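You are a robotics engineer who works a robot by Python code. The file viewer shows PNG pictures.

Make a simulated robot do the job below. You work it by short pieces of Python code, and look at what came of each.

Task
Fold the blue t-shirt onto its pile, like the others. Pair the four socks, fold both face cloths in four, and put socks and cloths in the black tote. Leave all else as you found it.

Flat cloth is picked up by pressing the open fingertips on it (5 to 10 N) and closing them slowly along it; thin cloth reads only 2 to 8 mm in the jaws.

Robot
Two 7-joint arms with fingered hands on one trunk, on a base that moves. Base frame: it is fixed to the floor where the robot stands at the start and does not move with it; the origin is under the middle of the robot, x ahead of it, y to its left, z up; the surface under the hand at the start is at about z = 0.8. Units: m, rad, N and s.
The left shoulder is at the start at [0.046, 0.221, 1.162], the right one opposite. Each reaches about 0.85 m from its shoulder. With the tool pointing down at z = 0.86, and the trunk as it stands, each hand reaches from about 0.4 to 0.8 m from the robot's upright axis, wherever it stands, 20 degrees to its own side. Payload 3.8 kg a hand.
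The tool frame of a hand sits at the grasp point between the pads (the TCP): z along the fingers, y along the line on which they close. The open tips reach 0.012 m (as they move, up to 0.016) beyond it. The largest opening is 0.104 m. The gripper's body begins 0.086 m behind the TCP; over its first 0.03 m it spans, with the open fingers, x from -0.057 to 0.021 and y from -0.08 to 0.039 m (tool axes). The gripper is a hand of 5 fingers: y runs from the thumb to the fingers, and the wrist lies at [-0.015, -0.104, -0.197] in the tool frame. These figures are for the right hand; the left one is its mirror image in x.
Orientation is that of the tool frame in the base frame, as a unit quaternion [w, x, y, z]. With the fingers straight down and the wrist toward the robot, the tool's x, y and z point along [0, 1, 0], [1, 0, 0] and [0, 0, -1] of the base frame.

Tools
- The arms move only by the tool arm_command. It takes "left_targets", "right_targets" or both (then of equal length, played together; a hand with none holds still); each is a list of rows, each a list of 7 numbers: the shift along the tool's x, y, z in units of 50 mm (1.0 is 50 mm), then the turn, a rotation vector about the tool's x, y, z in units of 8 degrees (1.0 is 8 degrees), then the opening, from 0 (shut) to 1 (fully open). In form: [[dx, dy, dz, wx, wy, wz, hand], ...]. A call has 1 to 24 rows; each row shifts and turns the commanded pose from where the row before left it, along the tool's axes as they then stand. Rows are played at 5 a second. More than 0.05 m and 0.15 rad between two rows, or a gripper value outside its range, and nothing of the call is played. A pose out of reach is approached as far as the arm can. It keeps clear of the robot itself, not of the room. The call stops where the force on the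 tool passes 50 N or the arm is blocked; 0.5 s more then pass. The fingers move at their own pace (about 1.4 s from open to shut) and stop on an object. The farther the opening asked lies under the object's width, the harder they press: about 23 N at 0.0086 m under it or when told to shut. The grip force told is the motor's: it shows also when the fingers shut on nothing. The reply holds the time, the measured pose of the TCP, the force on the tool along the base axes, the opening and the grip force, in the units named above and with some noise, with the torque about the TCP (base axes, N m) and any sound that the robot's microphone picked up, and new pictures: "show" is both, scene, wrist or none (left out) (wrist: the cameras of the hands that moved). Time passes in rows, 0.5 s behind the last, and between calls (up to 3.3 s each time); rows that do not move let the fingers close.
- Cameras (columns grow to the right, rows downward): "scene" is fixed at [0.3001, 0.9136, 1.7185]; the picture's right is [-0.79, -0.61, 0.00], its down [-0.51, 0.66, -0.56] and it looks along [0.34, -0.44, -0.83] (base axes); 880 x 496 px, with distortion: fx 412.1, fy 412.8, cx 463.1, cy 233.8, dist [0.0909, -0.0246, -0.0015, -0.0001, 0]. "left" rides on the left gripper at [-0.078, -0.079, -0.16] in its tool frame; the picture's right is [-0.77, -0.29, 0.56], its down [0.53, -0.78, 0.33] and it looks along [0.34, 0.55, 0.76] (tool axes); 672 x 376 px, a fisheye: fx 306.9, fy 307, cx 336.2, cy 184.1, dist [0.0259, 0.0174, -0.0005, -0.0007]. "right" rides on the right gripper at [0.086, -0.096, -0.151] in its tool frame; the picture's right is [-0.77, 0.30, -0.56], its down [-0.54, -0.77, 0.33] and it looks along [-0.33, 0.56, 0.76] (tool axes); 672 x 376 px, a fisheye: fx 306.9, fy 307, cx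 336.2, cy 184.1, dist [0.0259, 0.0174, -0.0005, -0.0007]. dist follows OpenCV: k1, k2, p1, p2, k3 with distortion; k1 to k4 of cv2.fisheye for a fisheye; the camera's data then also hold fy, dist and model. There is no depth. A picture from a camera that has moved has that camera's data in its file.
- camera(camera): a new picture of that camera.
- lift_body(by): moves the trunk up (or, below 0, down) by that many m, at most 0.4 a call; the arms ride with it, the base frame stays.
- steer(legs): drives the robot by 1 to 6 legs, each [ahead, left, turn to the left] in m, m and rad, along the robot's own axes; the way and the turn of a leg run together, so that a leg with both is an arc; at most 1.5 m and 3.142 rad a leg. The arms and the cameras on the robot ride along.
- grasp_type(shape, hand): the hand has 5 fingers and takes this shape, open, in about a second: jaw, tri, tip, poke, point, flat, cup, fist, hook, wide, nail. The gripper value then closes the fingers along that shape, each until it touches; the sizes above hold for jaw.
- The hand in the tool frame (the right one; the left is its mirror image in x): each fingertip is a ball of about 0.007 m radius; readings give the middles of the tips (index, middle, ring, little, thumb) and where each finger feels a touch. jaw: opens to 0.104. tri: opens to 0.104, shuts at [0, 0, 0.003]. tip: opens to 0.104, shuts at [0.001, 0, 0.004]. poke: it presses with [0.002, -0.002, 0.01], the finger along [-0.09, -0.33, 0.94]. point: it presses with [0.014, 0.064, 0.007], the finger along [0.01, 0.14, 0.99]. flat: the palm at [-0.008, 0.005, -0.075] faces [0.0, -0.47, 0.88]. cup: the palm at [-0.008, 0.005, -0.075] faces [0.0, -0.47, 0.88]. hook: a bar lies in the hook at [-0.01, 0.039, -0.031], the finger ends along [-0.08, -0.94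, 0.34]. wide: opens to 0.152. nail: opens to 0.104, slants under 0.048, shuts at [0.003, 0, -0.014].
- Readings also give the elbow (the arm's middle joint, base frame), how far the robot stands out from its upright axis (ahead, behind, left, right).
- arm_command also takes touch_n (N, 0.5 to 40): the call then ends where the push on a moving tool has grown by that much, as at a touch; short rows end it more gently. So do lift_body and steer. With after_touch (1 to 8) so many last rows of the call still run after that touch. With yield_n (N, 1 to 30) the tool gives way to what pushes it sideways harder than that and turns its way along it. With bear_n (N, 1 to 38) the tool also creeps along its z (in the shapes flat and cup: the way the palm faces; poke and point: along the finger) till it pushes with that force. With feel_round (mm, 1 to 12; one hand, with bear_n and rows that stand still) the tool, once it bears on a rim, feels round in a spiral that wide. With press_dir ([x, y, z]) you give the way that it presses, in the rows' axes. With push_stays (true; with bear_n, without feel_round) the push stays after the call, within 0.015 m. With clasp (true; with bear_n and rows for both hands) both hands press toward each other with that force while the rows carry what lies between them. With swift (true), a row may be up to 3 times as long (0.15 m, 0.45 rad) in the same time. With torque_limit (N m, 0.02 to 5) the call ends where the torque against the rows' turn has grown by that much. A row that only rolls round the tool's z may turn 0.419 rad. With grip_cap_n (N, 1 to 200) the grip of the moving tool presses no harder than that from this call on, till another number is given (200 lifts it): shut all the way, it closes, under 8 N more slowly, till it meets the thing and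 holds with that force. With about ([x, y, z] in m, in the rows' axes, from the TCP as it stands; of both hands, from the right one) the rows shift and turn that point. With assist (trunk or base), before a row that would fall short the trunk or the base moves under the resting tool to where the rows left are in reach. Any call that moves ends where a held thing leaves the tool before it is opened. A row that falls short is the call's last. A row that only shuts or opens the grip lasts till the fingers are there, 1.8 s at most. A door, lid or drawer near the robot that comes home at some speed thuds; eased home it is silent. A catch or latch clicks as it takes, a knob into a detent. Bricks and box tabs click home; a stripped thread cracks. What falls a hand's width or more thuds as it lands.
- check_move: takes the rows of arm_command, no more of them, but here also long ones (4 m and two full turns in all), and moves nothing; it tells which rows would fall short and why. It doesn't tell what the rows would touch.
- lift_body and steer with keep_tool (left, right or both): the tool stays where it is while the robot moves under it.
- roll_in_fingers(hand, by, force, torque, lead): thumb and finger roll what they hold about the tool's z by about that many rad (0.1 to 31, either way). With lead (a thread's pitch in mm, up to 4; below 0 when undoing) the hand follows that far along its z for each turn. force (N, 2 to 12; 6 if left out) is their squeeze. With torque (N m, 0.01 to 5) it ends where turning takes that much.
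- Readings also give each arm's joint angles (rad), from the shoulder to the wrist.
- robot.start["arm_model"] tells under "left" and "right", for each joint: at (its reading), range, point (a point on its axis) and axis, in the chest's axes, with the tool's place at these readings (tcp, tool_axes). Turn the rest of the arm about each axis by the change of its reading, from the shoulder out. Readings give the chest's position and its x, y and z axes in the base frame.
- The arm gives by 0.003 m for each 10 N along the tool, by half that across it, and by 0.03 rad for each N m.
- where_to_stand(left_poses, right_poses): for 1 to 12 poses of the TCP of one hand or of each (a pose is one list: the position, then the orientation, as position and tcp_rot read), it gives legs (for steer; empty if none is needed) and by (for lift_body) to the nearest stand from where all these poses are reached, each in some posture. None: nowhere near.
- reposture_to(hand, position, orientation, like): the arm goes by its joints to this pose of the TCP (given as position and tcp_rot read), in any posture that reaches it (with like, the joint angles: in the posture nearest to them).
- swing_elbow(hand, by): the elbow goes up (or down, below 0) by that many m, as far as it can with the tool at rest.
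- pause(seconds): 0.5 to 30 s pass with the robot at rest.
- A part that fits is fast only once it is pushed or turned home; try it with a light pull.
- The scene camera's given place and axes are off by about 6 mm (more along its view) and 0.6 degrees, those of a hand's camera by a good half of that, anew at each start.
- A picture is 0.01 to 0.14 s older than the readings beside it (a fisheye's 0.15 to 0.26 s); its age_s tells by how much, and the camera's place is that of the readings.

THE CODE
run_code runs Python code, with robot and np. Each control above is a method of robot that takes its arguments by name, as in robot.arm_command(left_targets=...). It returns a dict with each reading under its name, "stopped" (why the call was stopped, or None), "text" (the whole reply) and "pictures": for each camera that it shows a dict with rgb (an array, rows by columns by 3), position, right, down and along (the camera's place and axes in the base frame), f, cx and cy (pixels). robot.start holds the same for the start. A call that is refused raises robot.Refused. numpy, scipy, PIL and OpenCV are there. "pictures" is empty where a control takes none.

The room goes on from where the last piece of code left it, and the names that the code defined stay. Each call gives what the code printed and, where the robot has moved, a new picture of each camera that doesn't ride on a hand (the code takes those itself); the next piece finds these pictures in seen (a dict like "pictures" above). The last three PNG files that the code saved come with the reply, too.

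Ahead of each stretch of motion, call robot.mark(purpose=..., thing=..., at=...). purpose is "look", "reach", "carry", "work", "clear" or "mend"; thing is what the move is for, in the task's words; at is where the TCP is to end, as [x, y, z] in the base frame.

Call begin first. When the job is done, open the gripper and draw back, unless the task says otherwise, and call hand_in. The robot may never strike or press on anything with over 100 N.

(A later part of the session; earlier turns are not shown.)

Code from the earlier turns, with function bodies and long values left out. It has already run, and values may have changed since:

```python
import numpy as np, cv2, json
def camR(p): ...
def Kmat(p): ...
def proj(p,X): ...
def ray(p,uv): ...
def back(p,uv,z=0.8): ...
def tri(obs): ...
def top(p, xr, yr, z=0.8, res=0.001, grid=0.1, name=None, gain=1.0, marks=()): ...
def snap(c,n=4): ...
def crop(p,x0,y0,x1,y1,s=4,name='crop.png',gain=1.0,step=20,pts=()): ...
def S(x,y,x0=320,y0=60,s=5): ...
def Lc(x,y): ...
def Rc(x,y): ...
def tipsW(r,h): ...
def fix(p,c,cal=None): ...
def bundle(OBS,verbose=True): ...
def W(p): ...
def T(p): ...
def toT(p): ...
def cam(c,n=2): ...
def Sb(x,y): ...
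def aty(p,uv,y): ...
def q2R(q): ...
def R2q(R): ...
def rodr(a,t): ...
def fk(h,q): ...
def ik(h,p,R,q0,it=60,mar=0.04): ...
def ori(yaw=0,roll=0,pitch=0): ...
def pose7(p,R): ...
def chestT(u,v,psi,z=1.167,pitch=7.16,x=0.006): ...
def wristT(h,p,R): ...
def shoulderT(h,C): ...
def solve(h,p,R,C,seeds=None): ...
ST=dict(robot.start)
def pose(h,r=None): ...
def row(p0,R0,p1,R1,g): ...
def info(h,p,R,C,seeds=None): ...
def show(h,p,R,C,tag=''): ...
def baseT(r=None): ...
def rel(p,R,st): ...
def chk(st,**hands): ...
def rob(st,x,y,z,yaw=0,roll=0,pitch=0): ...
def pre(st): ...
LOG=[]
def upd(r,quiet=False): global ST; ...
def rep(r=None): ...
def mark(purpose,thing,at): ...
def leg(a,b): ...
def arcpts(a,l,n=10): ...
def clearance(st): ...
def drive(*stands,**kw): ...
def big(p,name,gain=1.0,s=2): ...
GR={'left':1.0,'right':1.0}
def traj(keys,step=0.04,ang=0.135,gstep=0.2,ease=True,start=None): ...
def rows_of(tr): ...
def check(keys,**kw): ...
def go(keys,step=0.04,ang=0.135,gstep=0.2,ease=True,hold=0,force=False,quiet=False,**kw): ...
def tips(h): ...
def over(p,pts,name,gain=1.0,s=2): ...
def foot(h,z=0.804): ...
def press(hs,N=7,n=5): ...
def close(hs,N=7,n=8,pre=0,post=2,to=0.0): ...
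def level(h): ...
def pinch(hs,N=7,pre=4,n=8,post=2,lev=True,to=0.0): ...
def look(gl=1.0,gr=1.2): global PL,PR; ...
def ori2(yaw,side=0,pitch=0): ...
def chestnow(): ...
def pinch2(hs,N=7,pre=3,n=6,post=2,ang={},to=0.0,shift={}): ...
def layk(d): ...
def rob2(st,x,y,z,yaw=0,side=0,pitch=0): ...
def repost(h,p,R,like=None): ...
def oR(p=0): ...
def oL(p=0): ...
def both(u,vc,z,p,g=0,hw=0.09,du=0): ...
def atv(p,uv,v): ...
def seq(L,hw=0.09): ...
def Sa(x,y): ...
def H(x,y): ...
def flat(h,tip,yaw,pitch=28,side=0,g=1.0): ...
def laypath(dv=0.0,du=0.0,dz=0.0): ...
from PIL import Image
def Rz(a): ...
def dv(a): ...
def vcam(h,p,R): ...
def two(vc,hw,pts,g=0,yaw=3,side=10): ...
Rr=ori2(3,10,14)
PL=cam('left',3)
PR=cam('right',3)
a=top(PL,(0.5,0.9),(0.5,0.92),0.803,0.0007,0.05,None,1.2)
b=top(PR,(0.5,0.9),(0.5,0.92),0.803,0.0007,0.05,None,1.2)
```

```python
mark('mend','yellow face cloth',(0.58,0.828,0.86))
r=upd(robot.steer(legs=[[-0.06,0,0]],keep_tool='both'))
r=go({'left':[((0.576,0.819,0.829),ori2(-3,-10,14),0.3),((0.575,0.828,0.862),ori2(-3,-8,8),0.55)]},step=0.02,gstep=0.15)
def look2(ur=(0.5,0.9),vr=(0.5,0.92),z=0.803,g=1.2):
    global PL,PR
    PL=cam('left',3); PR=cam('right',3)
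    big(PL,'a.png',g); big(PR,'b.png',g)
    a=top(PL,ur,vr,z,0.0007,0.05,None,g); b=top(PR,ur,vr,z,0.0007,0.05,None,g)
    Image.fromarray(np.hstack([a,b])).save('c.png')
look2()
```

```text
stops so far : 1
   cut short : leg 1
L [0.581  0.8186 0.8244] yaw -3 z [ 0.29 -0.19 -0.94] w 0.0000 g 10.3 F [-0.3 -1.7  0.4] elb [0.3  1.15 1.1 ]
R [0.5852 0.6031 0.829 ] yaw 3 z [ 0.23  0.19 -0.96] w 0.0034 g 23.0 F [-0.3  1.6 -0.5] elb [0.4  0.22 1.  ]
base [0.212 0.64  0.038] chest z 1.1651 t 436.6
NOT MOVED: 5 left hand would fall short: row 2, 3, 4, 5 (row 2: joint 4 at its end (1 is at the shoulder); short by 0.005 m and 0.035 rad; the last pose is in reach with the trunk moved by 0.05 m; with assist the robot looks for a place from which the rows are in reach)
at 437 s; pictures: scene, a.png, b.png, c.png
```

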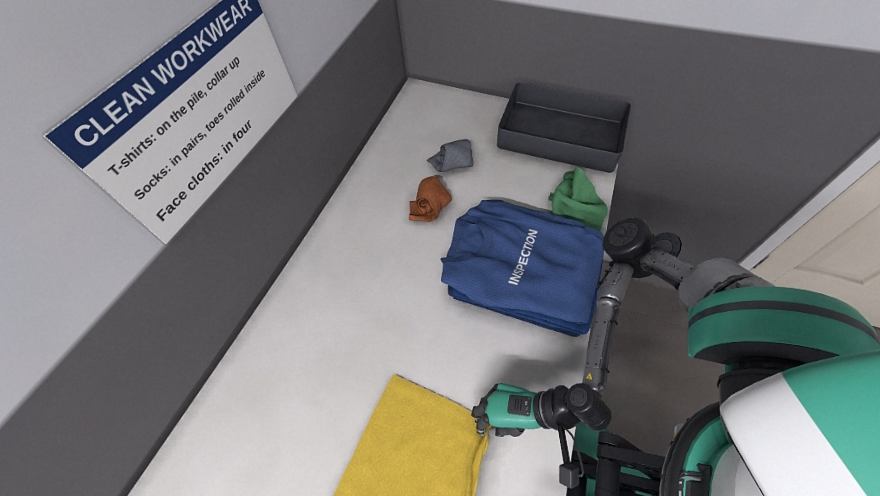

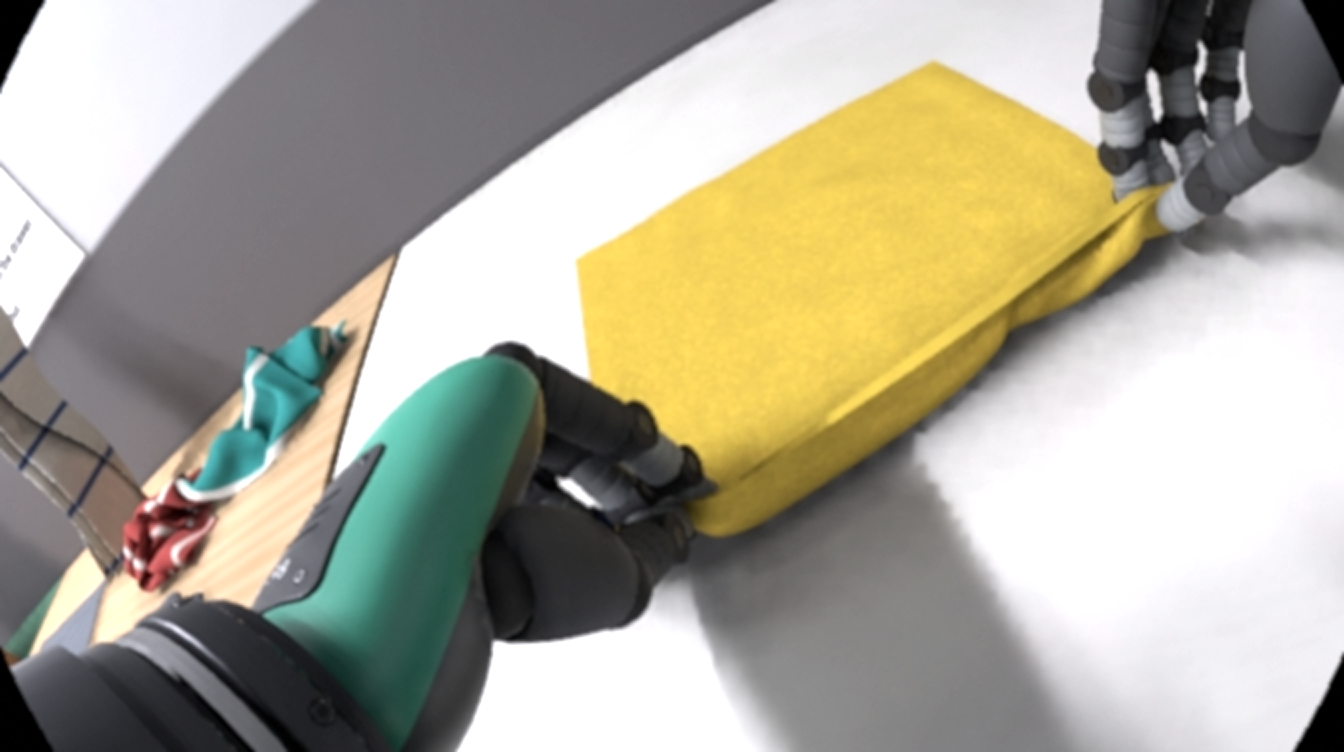

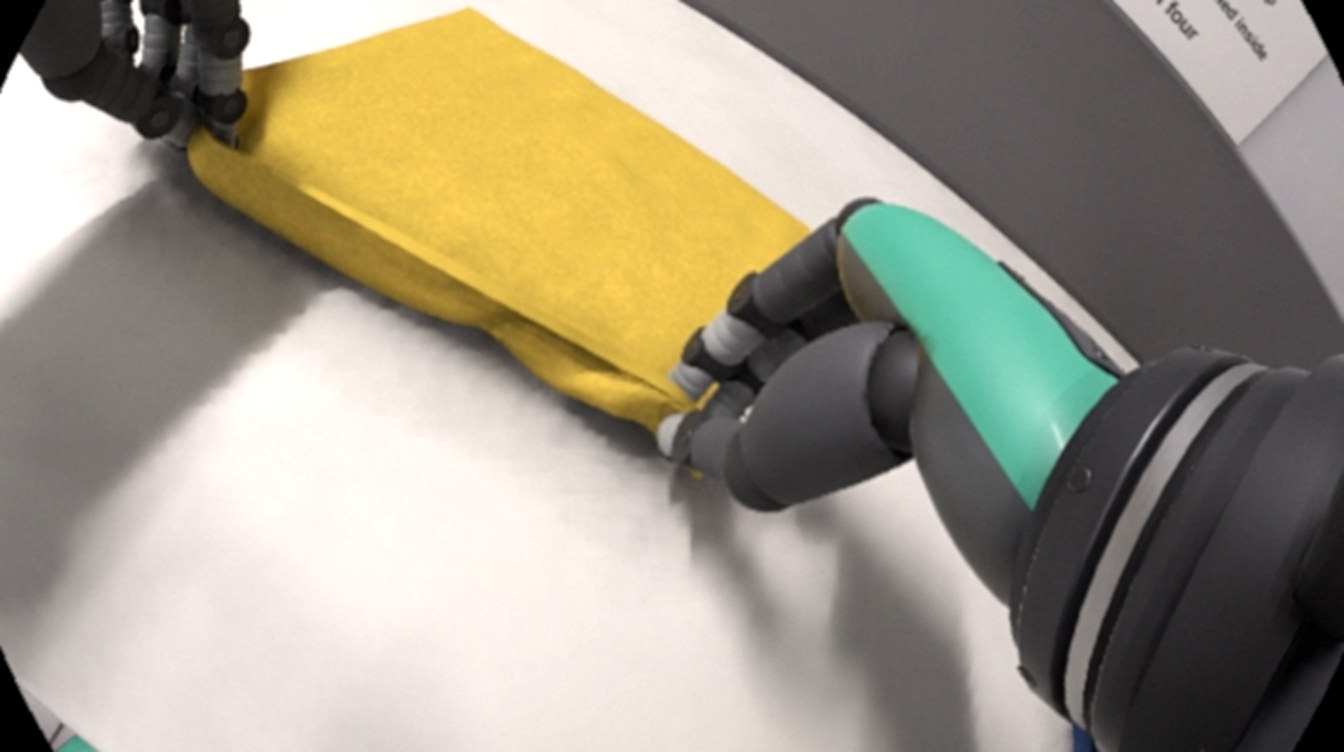

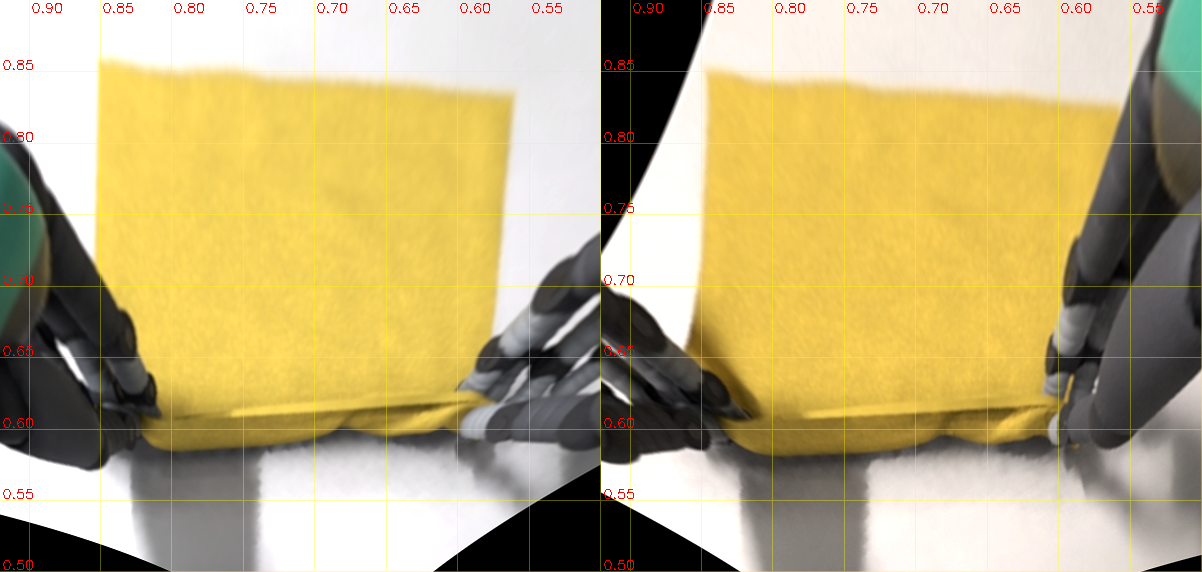

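```python
print(ST['text'][850:])
print(check({'left':[((0.579,0.819,0.826),ori2(-3,-12,12),0.3),((0.59,0.83,0.84),ori2(-3,-14,0),0.55)]},step=0.02,gstep=0.15))
print(check({'left':[((0.579,0.819,0.826),ori2(-3,-10,12),0.3),((0.59,0.83,0.84),ori2(-3,-10,2),0.55)]},step=0.02,gstep=0.15))
```

```text
0.867, -1.485, 2.41, -0.086, -1.358, 1.59]
right_elbow: [0.304, 0.3409, 1.0039]
trunk travel left (down, up): [-0.237, 0.219]
robot x, y, heading: [-0.014, 0.6739, 0.341]
stands out: [0.42, 0.38, 0.57, 0.48]
chest position: [-0.0099, 0.6798, 1.1651]
chest axes: [[0.9345, 0.3327, -0.1265], [-0.3354, 0.9421, 0.0], [0.1192, 0.0425, 0.992]]
stops so far: 1
cut short: leg 1
(5, 'every row is in reach')
(5, 'every row is in reach')
at 437 s; pictures: scene
```

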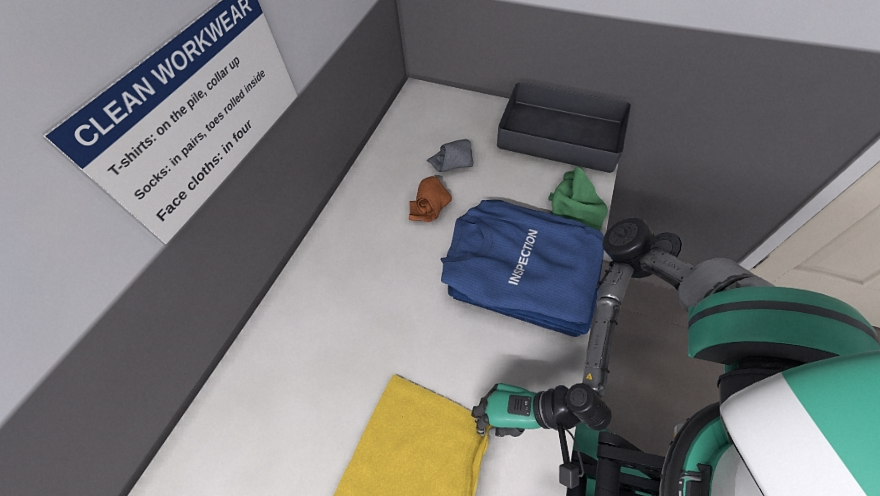

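```python
mark('mend','yellow face cloth',(0.59,0.83,0.84))
r=go({'left':[((0.579,0.819,0.826),ori2(-3,-10,12),0.3),((0.59,0.83,0.84),ori2(-3,-10,2),0.6)]},step=0.02,gstep=0.15)
look2()
```

```text
left joints allow a turn about the tool's z of : [0.524, -1.745]
   stops so far : 1
L [0.5893 0.8283 0.8404] yaw -3 z [ 0.02 -0.18 -0.98] w 0.0638 g 0.0 F [-0.8 -3.5 -0.7] elb [0.31 1.15 1.12]
R [0.5852 0.6039 0.8292] yaw 3 z [ 0.23  0.19 -0.96] w 0.0034 g 23.0 F [ 0.5  3.5 -0.3] elb [0.4  0.22 1.  ]
base [0.212 0.64  0.038] chest z 1.1651 t 438.4
at 439 s; pictures: scene, a.png, b.png, c.png
```

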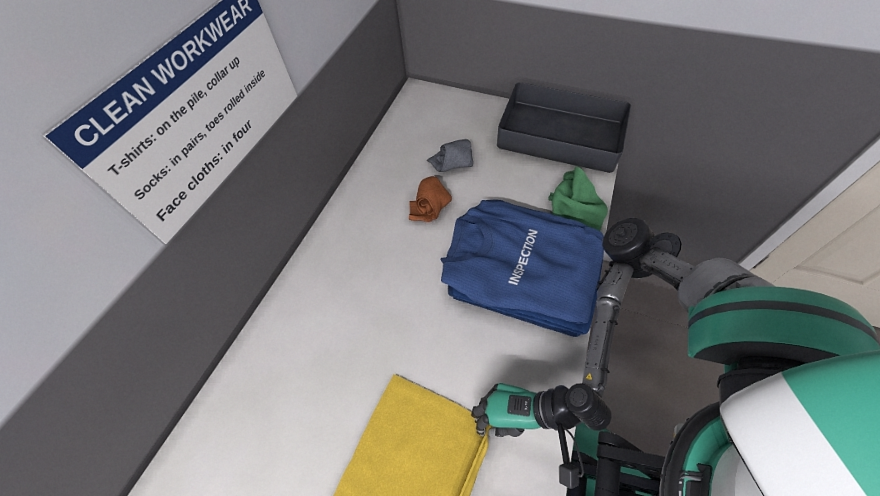

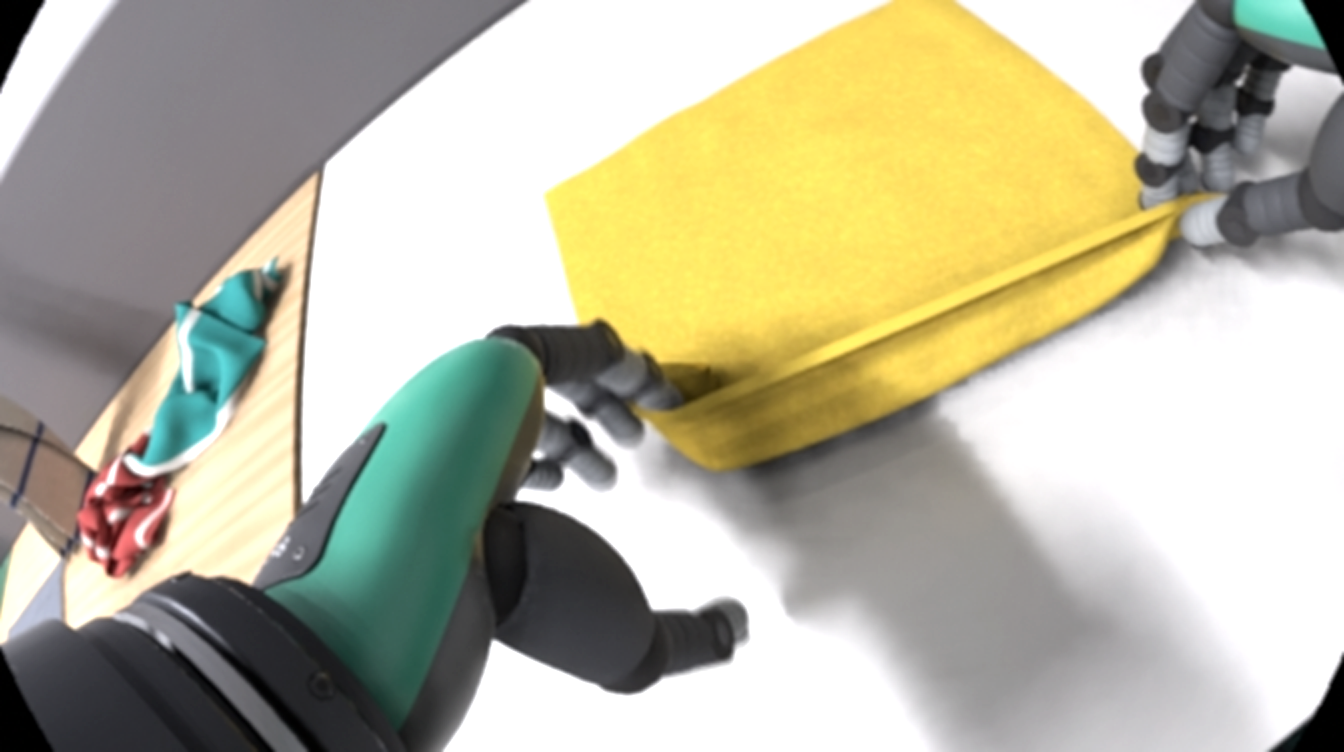

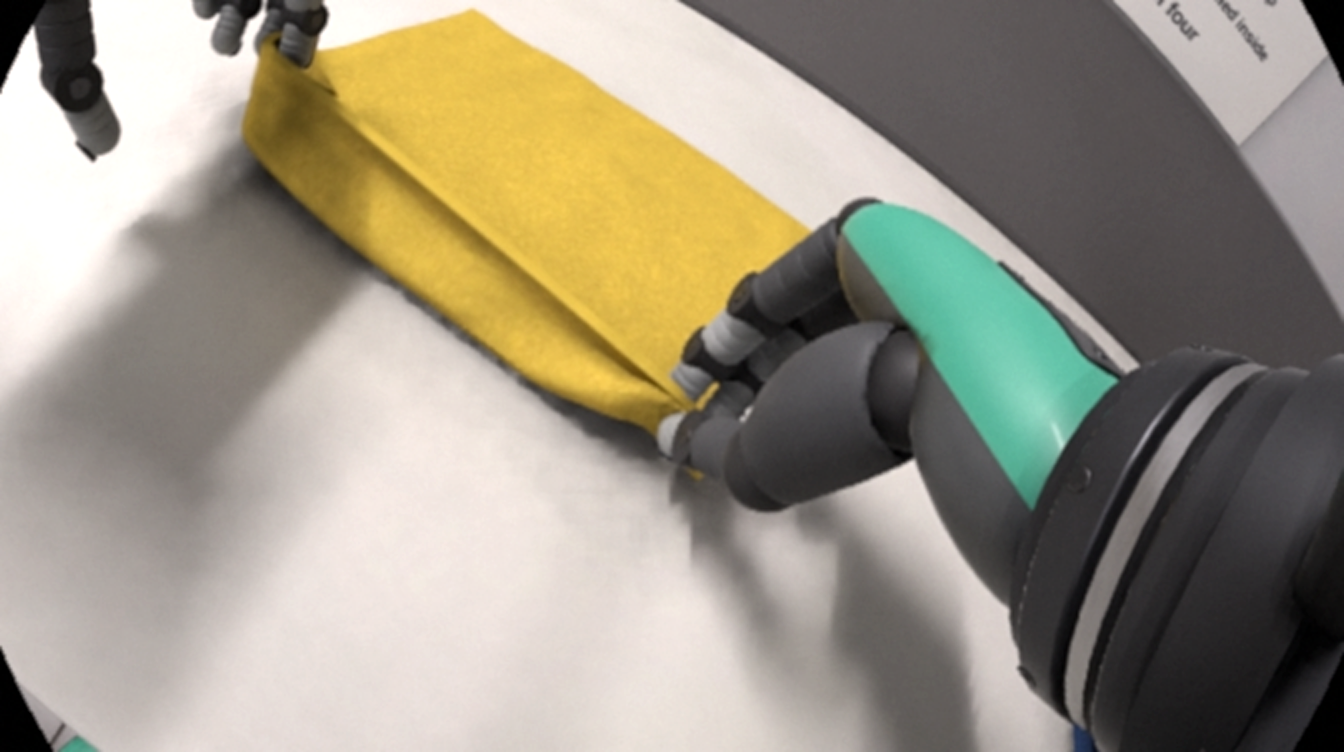

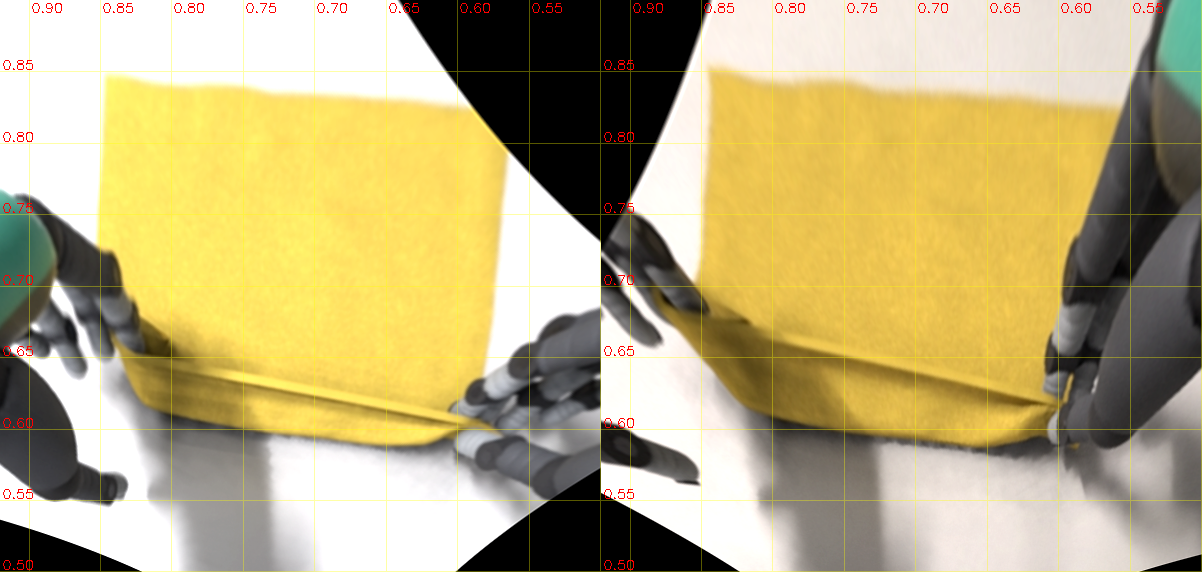

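```python
crop(PL,270,140,390,250,8,'a.png',1.3,10); crop(PR,90,0,200,90,9,'b.png',1.3,10)
print(tips('left')); print(ST['left_touch'] if 'left_touch' in LOG[-1] else None)
print([proj(PL,t).round() for t in tips('left')],[proj(PR,t).round() for t in tips('left')])
print(tri([(PL,(355,184)),(PR,(167,46))]))
```

```text
[[0.63731194 0.81837345 0.84100322]
 [0.63863569 0.83607643 0.8374448 ]
 [0.62668046 0.85294599 0.83709794]
 [0.6312544  0.86944358 0.84561608]
 [0.54993008 0.82981883 0.83621323]]
None
[array([329., 197.]), array([311., 209.]), array([298., 233.]), array([273., 235.]), array([363., 315.])] [array([144.,  21.]), array([131.,  17.]), array([108.,  14.]), array([101.,  -2.]), array([45., 60.])]
(array([0.64863371, 0.79897661, 0.8218997 ]), [0.9934258311929927, 0.9118057568985363])
at 439 s; pictures: a.png, b.png
```

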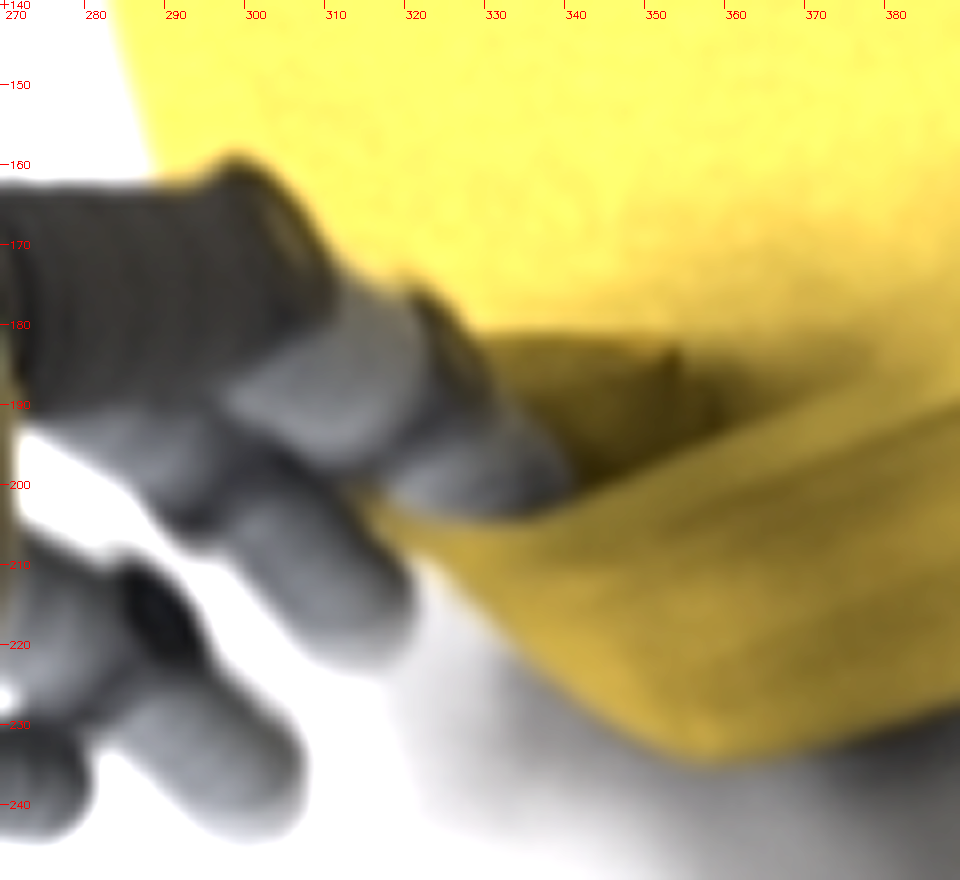

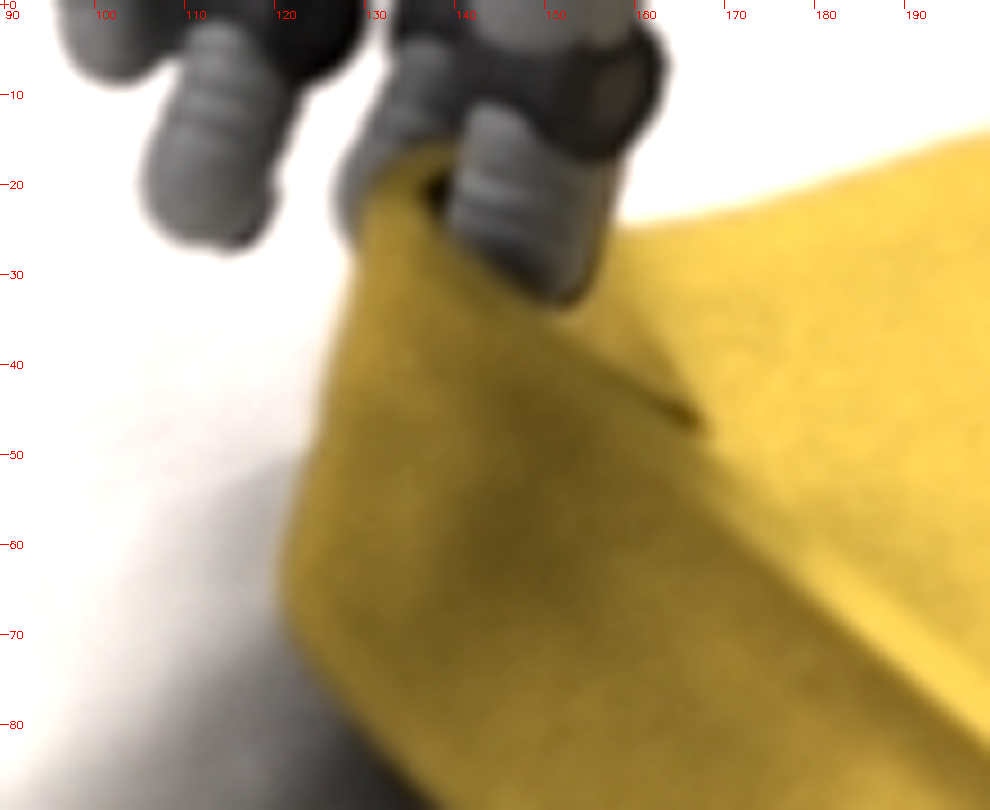

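```python
mark('mend','yellow face cloth',(0.535,0.828,0.84))
r=upd(robot.steer(legs=[[-0.055,0,0]],keep_tool='right'))
look2()
```

```text
stops so far : 1
L [0.5351 0.8295 0.8396] yaw -3 z [ 0.02 -0.18 -0.98] w 0.0621 g 0.1 F [-0.  -0.4 -0.4] elb [0.25 1.15 1.12]
R [0.5852 0.6031 0.8287] yaw 3 z [ 0.23  0.19 -0.96] w 0.0034 g 23.1 F [-0.1  0.7 -0.5] elb [0.36 0.23 1.01]
base [0.155 0.644 0.21 ] chest z 1.1653 t 441.1
at 441 s; pictures: scene, a.png, b.png, c.png
```

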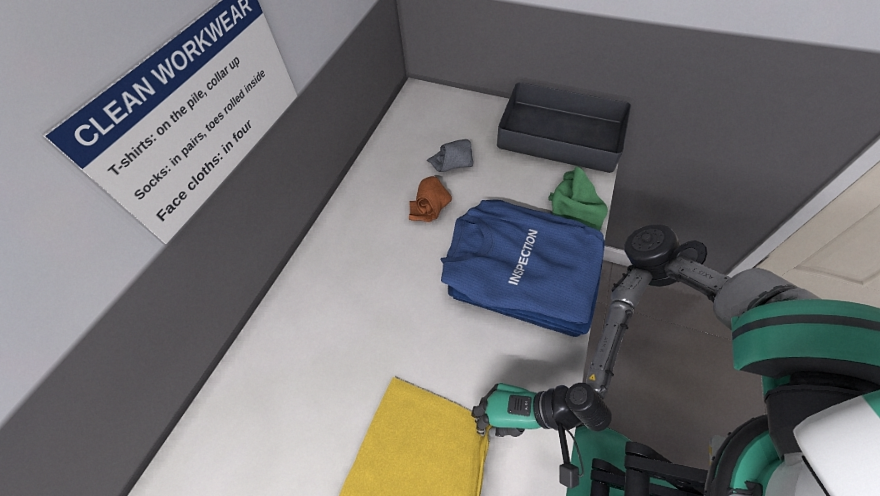

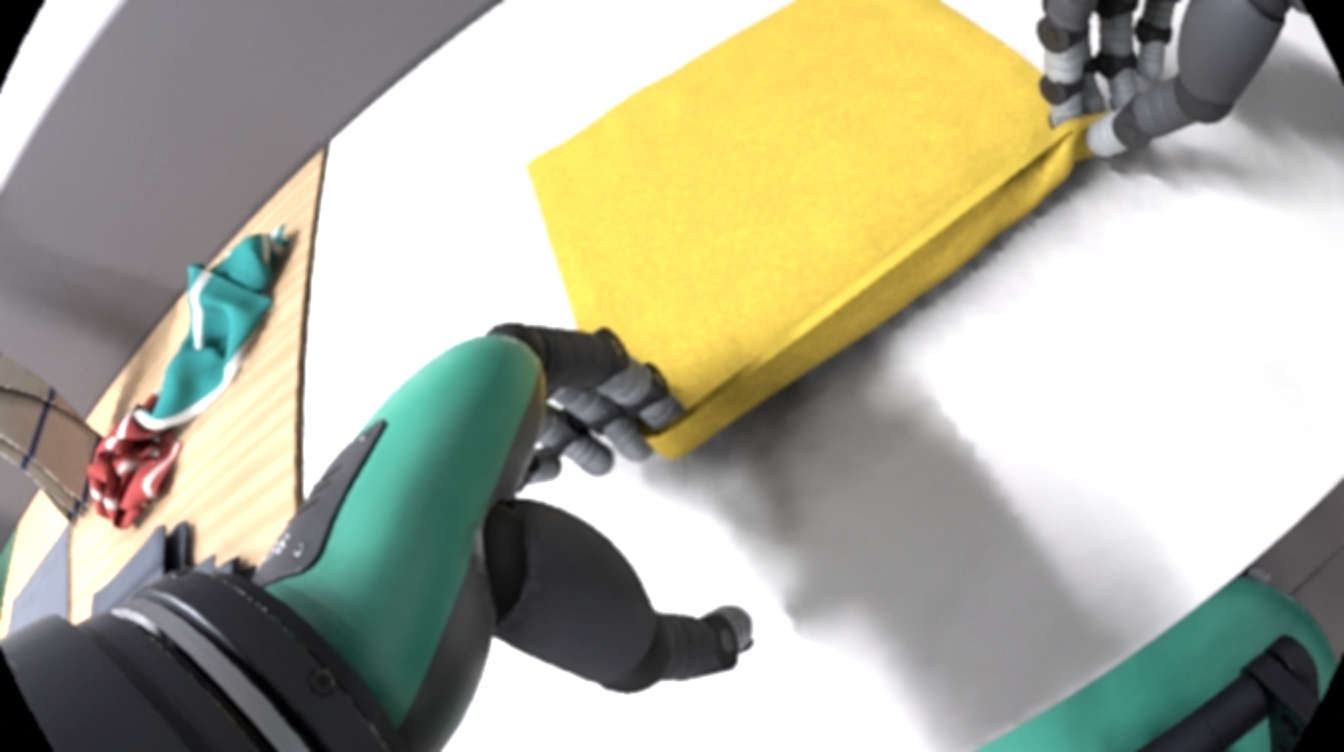

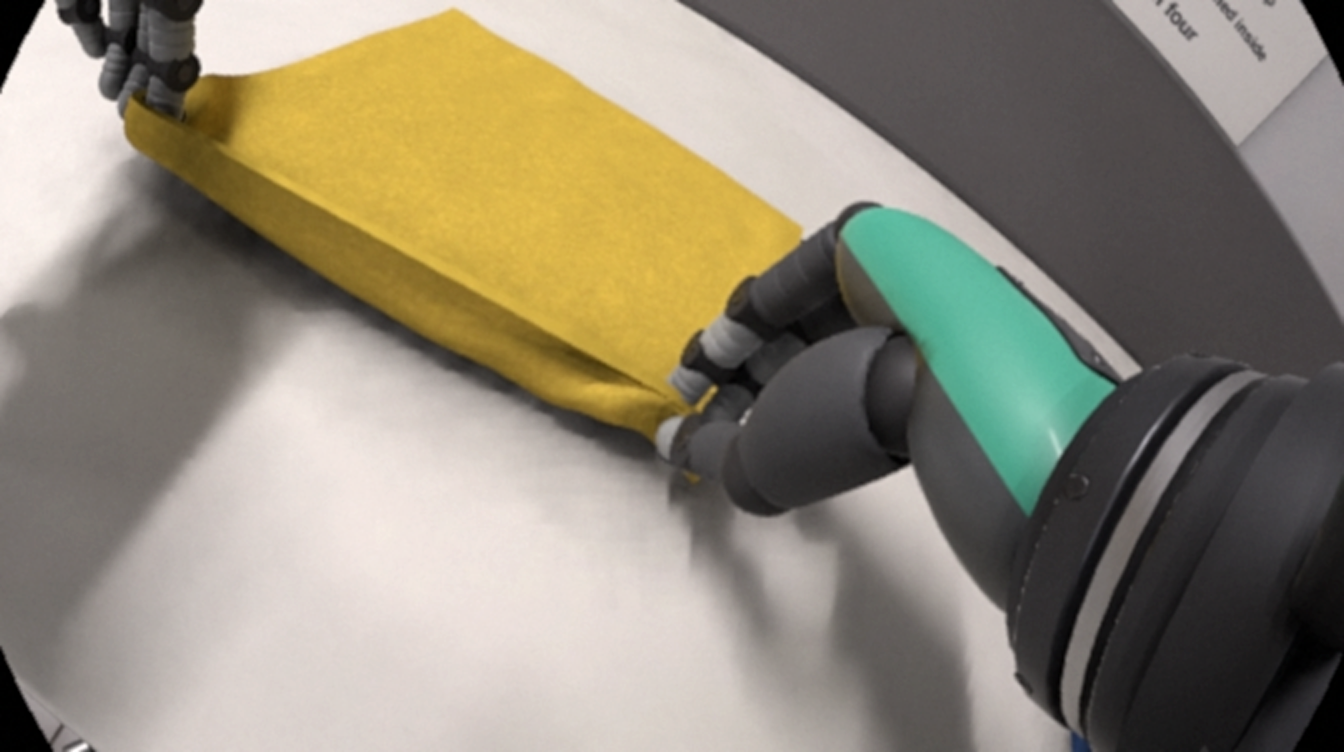

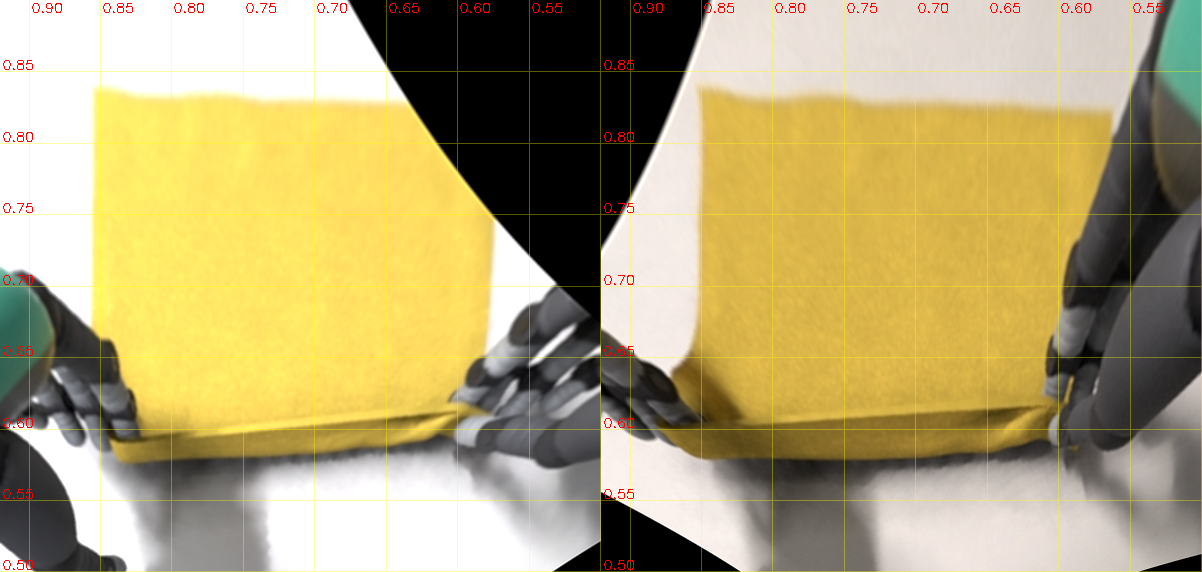

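```python
mark('mend','yellow face cloth',(0.535,0.828,0.84))
r=upd(robot.grasp_type(shape='tip',hand='left')); GR['left']=1.0
print(tips('left'))
look2()
```

```text
stops so far : 1
L [0.5349 0.8298 0.8398] yaw -3 z [ 0.03 -0.17 -0.98] w 0.0968 g 0.1 F [-0.3  0.3 -0.3] elb [0.25 1.15 1.12]
R [0.5852 0.6031 0.8285] yaw 3 z [ 0.23  0.19 -0.96] w 0.0034 g 22.9 F [ 0.1 -0.  -0.3] elb [0.36 0.23 1.01]
base [0.155 0.644 0.21 ] chest z 1.1653 t 442.0
[[0.59081272 0.82609158 0.8387414 ]
 [0.53037687 0.84698089 0.87899304]
 [0.52849927 0.86313704 0.88522147]
 [0.52618821 0.87567992 0.8898448 ]
 [0.47574804 0.83302949 0.83586823]]
at 442 s; pictures: scene, a.png, b.png, c.png
```

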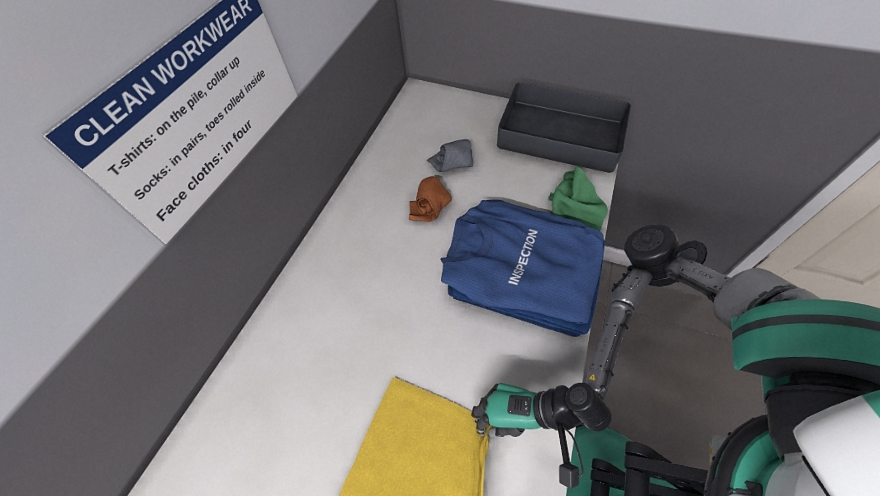

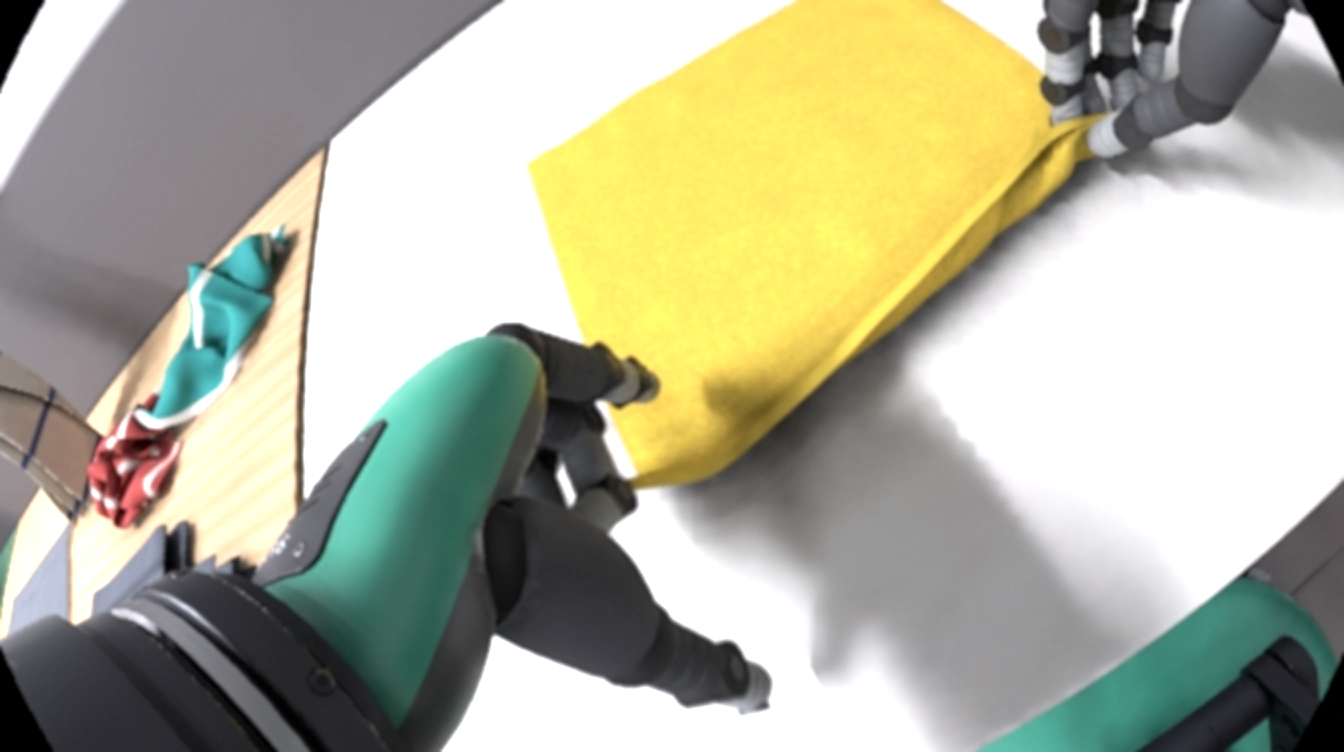

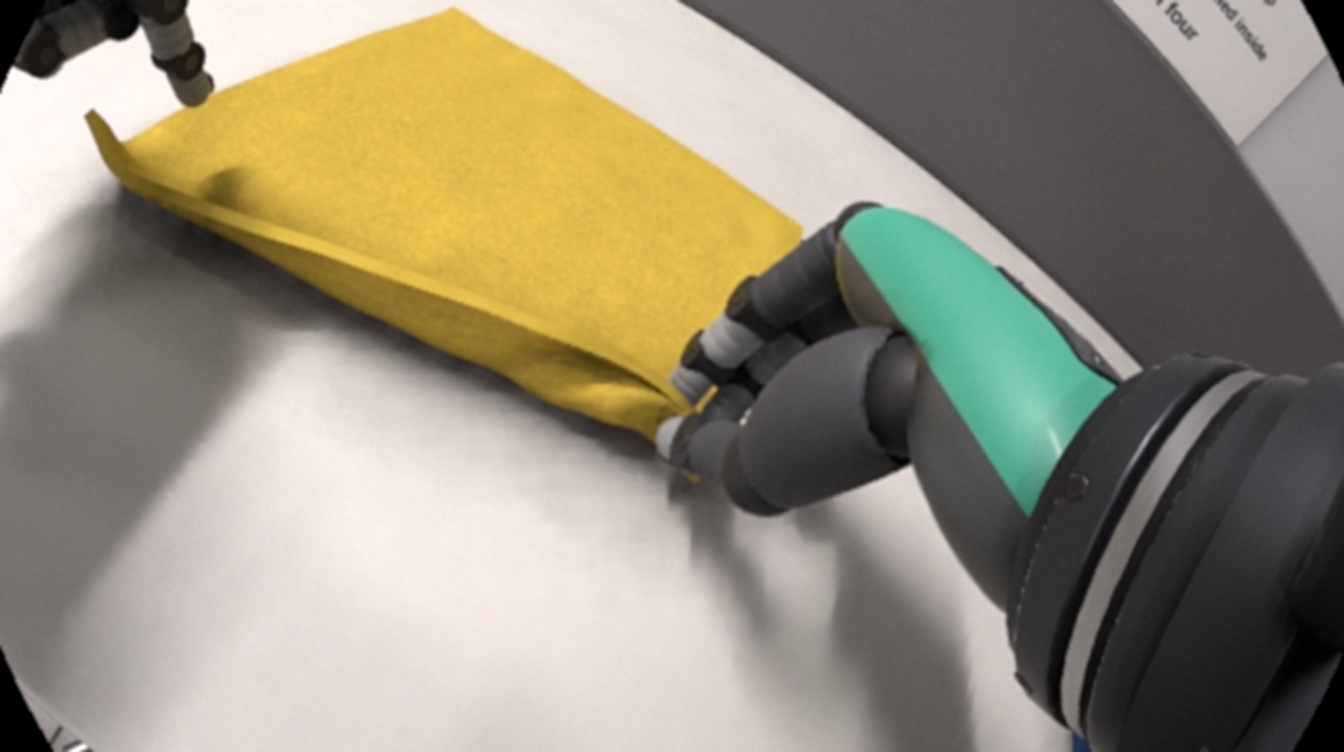

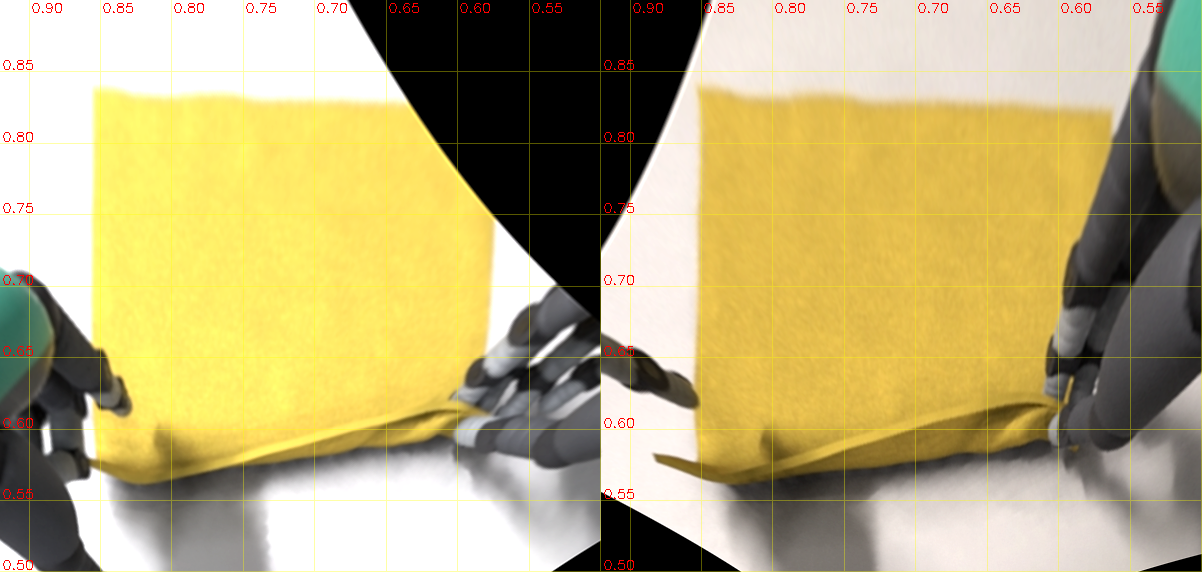

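```python
crop(PL,290,170,420,270,8,'a.png',1.0,10); crop(PR,30,40,160,140,8,'b.png',1.3,10)
print(tri([(PL,(316,243)),(PR,(45,56))]))
print(tri([(PL,(355,236)),(PR,(62,86))]))
print(back(PL,np.array([(355,236)],float),0.803),back(PR,np.array([(62,90)],float),0.803))
```

```text
(array([0.561291  , 0.84751665, 0.82707951]), [0.5922359506478378, 0.6209096195476373])
(array([0.55593585, 0.82003023, 0.81672928]), [0.060576503655242794, 0.06510521650701517])
[0.56270177 0.82327828 0.803     ] [0.56300826 0.83162689 0.803     ]
at 442 s; pictures: a.png, b.png
```

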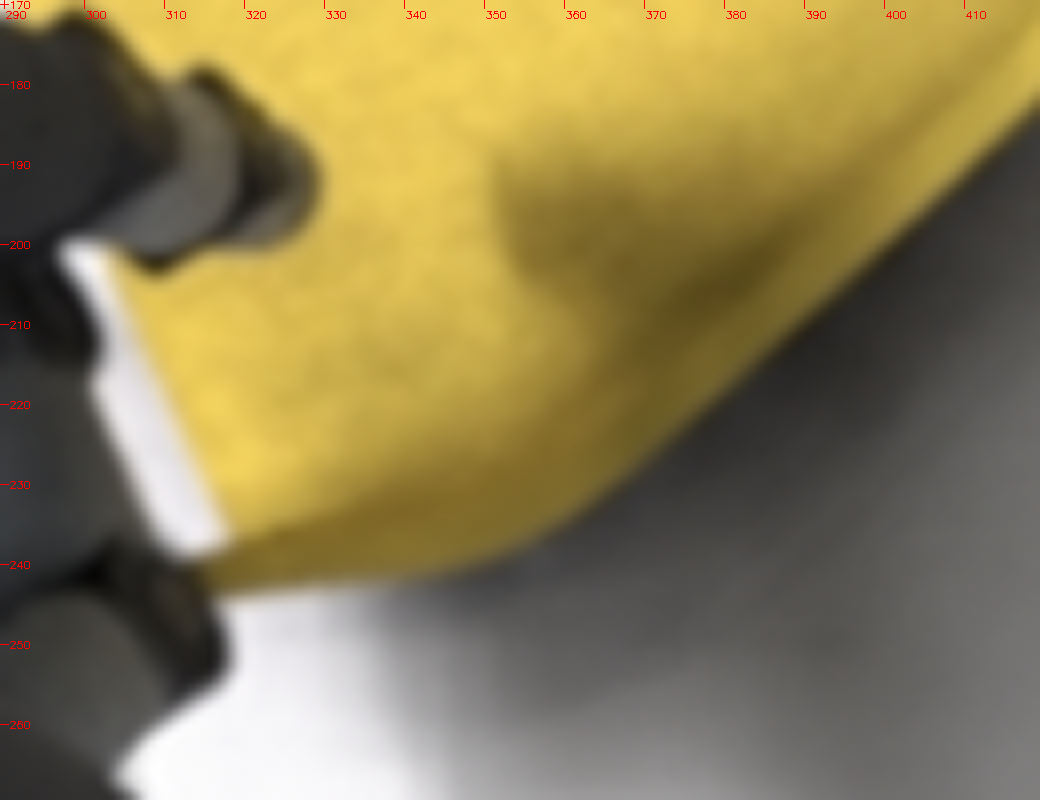

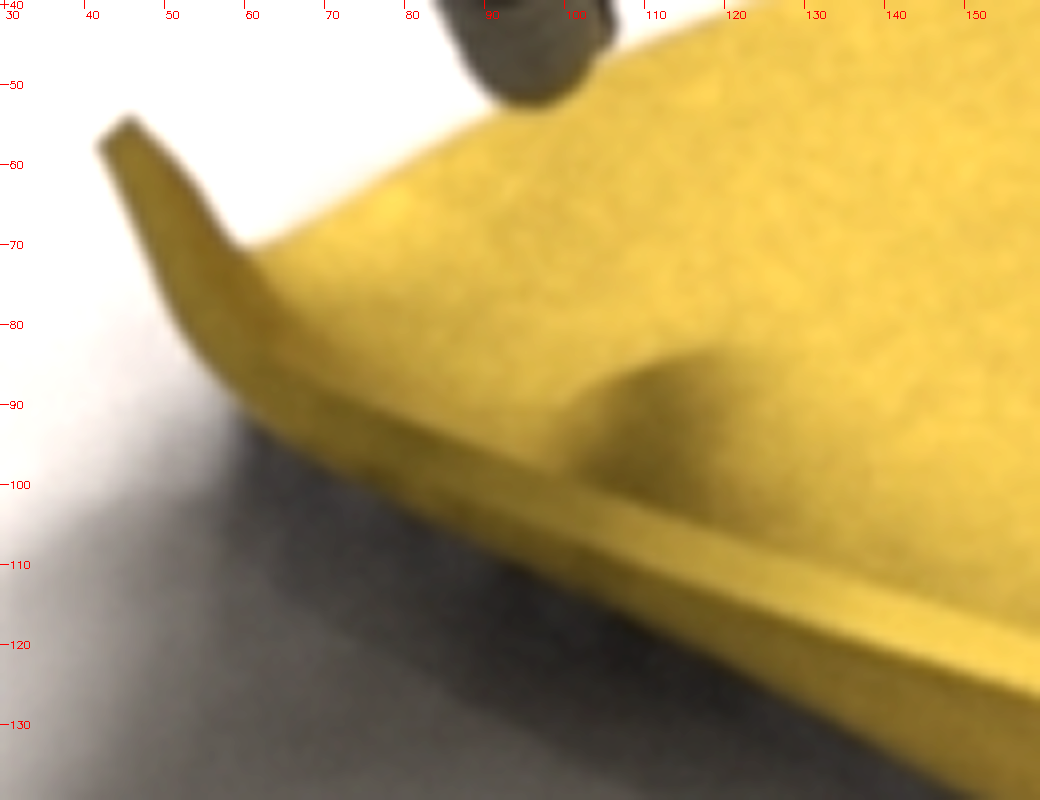

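```python
mark('reach','yellow face cloth',(0.567,0.833,0.812))
r=go({'left':[((0.563,0.833,0.836),ori2(-3,-10,3),0.7),((0.567,0.833,0.818),ori2(-3,-10,3),0.5)]},step=0.015,gstep=0.15,hold=1)
print(tips('left').round(3))
PL=cam('left',3); PR=cam('right',3)
crop(PL,260,150,440,310,6,'a.png',1.0,10); crop(PR,20,30,180,150,6,'b.png',1.3,10)
```

```text
left joints allow a turn about the tool's z of : [0.524, -1.92]
   stops so far : 1
L [0.5667 0.8314 0.8186] yaw -3 z [ 0.04 -0.18 -0.98] w 0.0518 g 0.0 F [-0.1  0.3  0. ] elb [0.27 1.14 1.1 ]
R [0.5852 0.6031 0.8285] yaw 3 z [ 0.23  0.19 -0.96] w 0.0034 g 23.2 F [ 0.2 -0.1 -0.5] elb [0.36 0.23 1.01]
base [0.155 0.644 0.21 ] chest z 1.1653 t 444.8
[[0.6   0.829 0.817]
 [0.562 0.849 0.863]
 [0.558 0.866 0.868]
 [0.558 0.877 0.872]
 [0.533 0.833 0.814]]
at 445 s; pictures: scene, a.png, b.png
```

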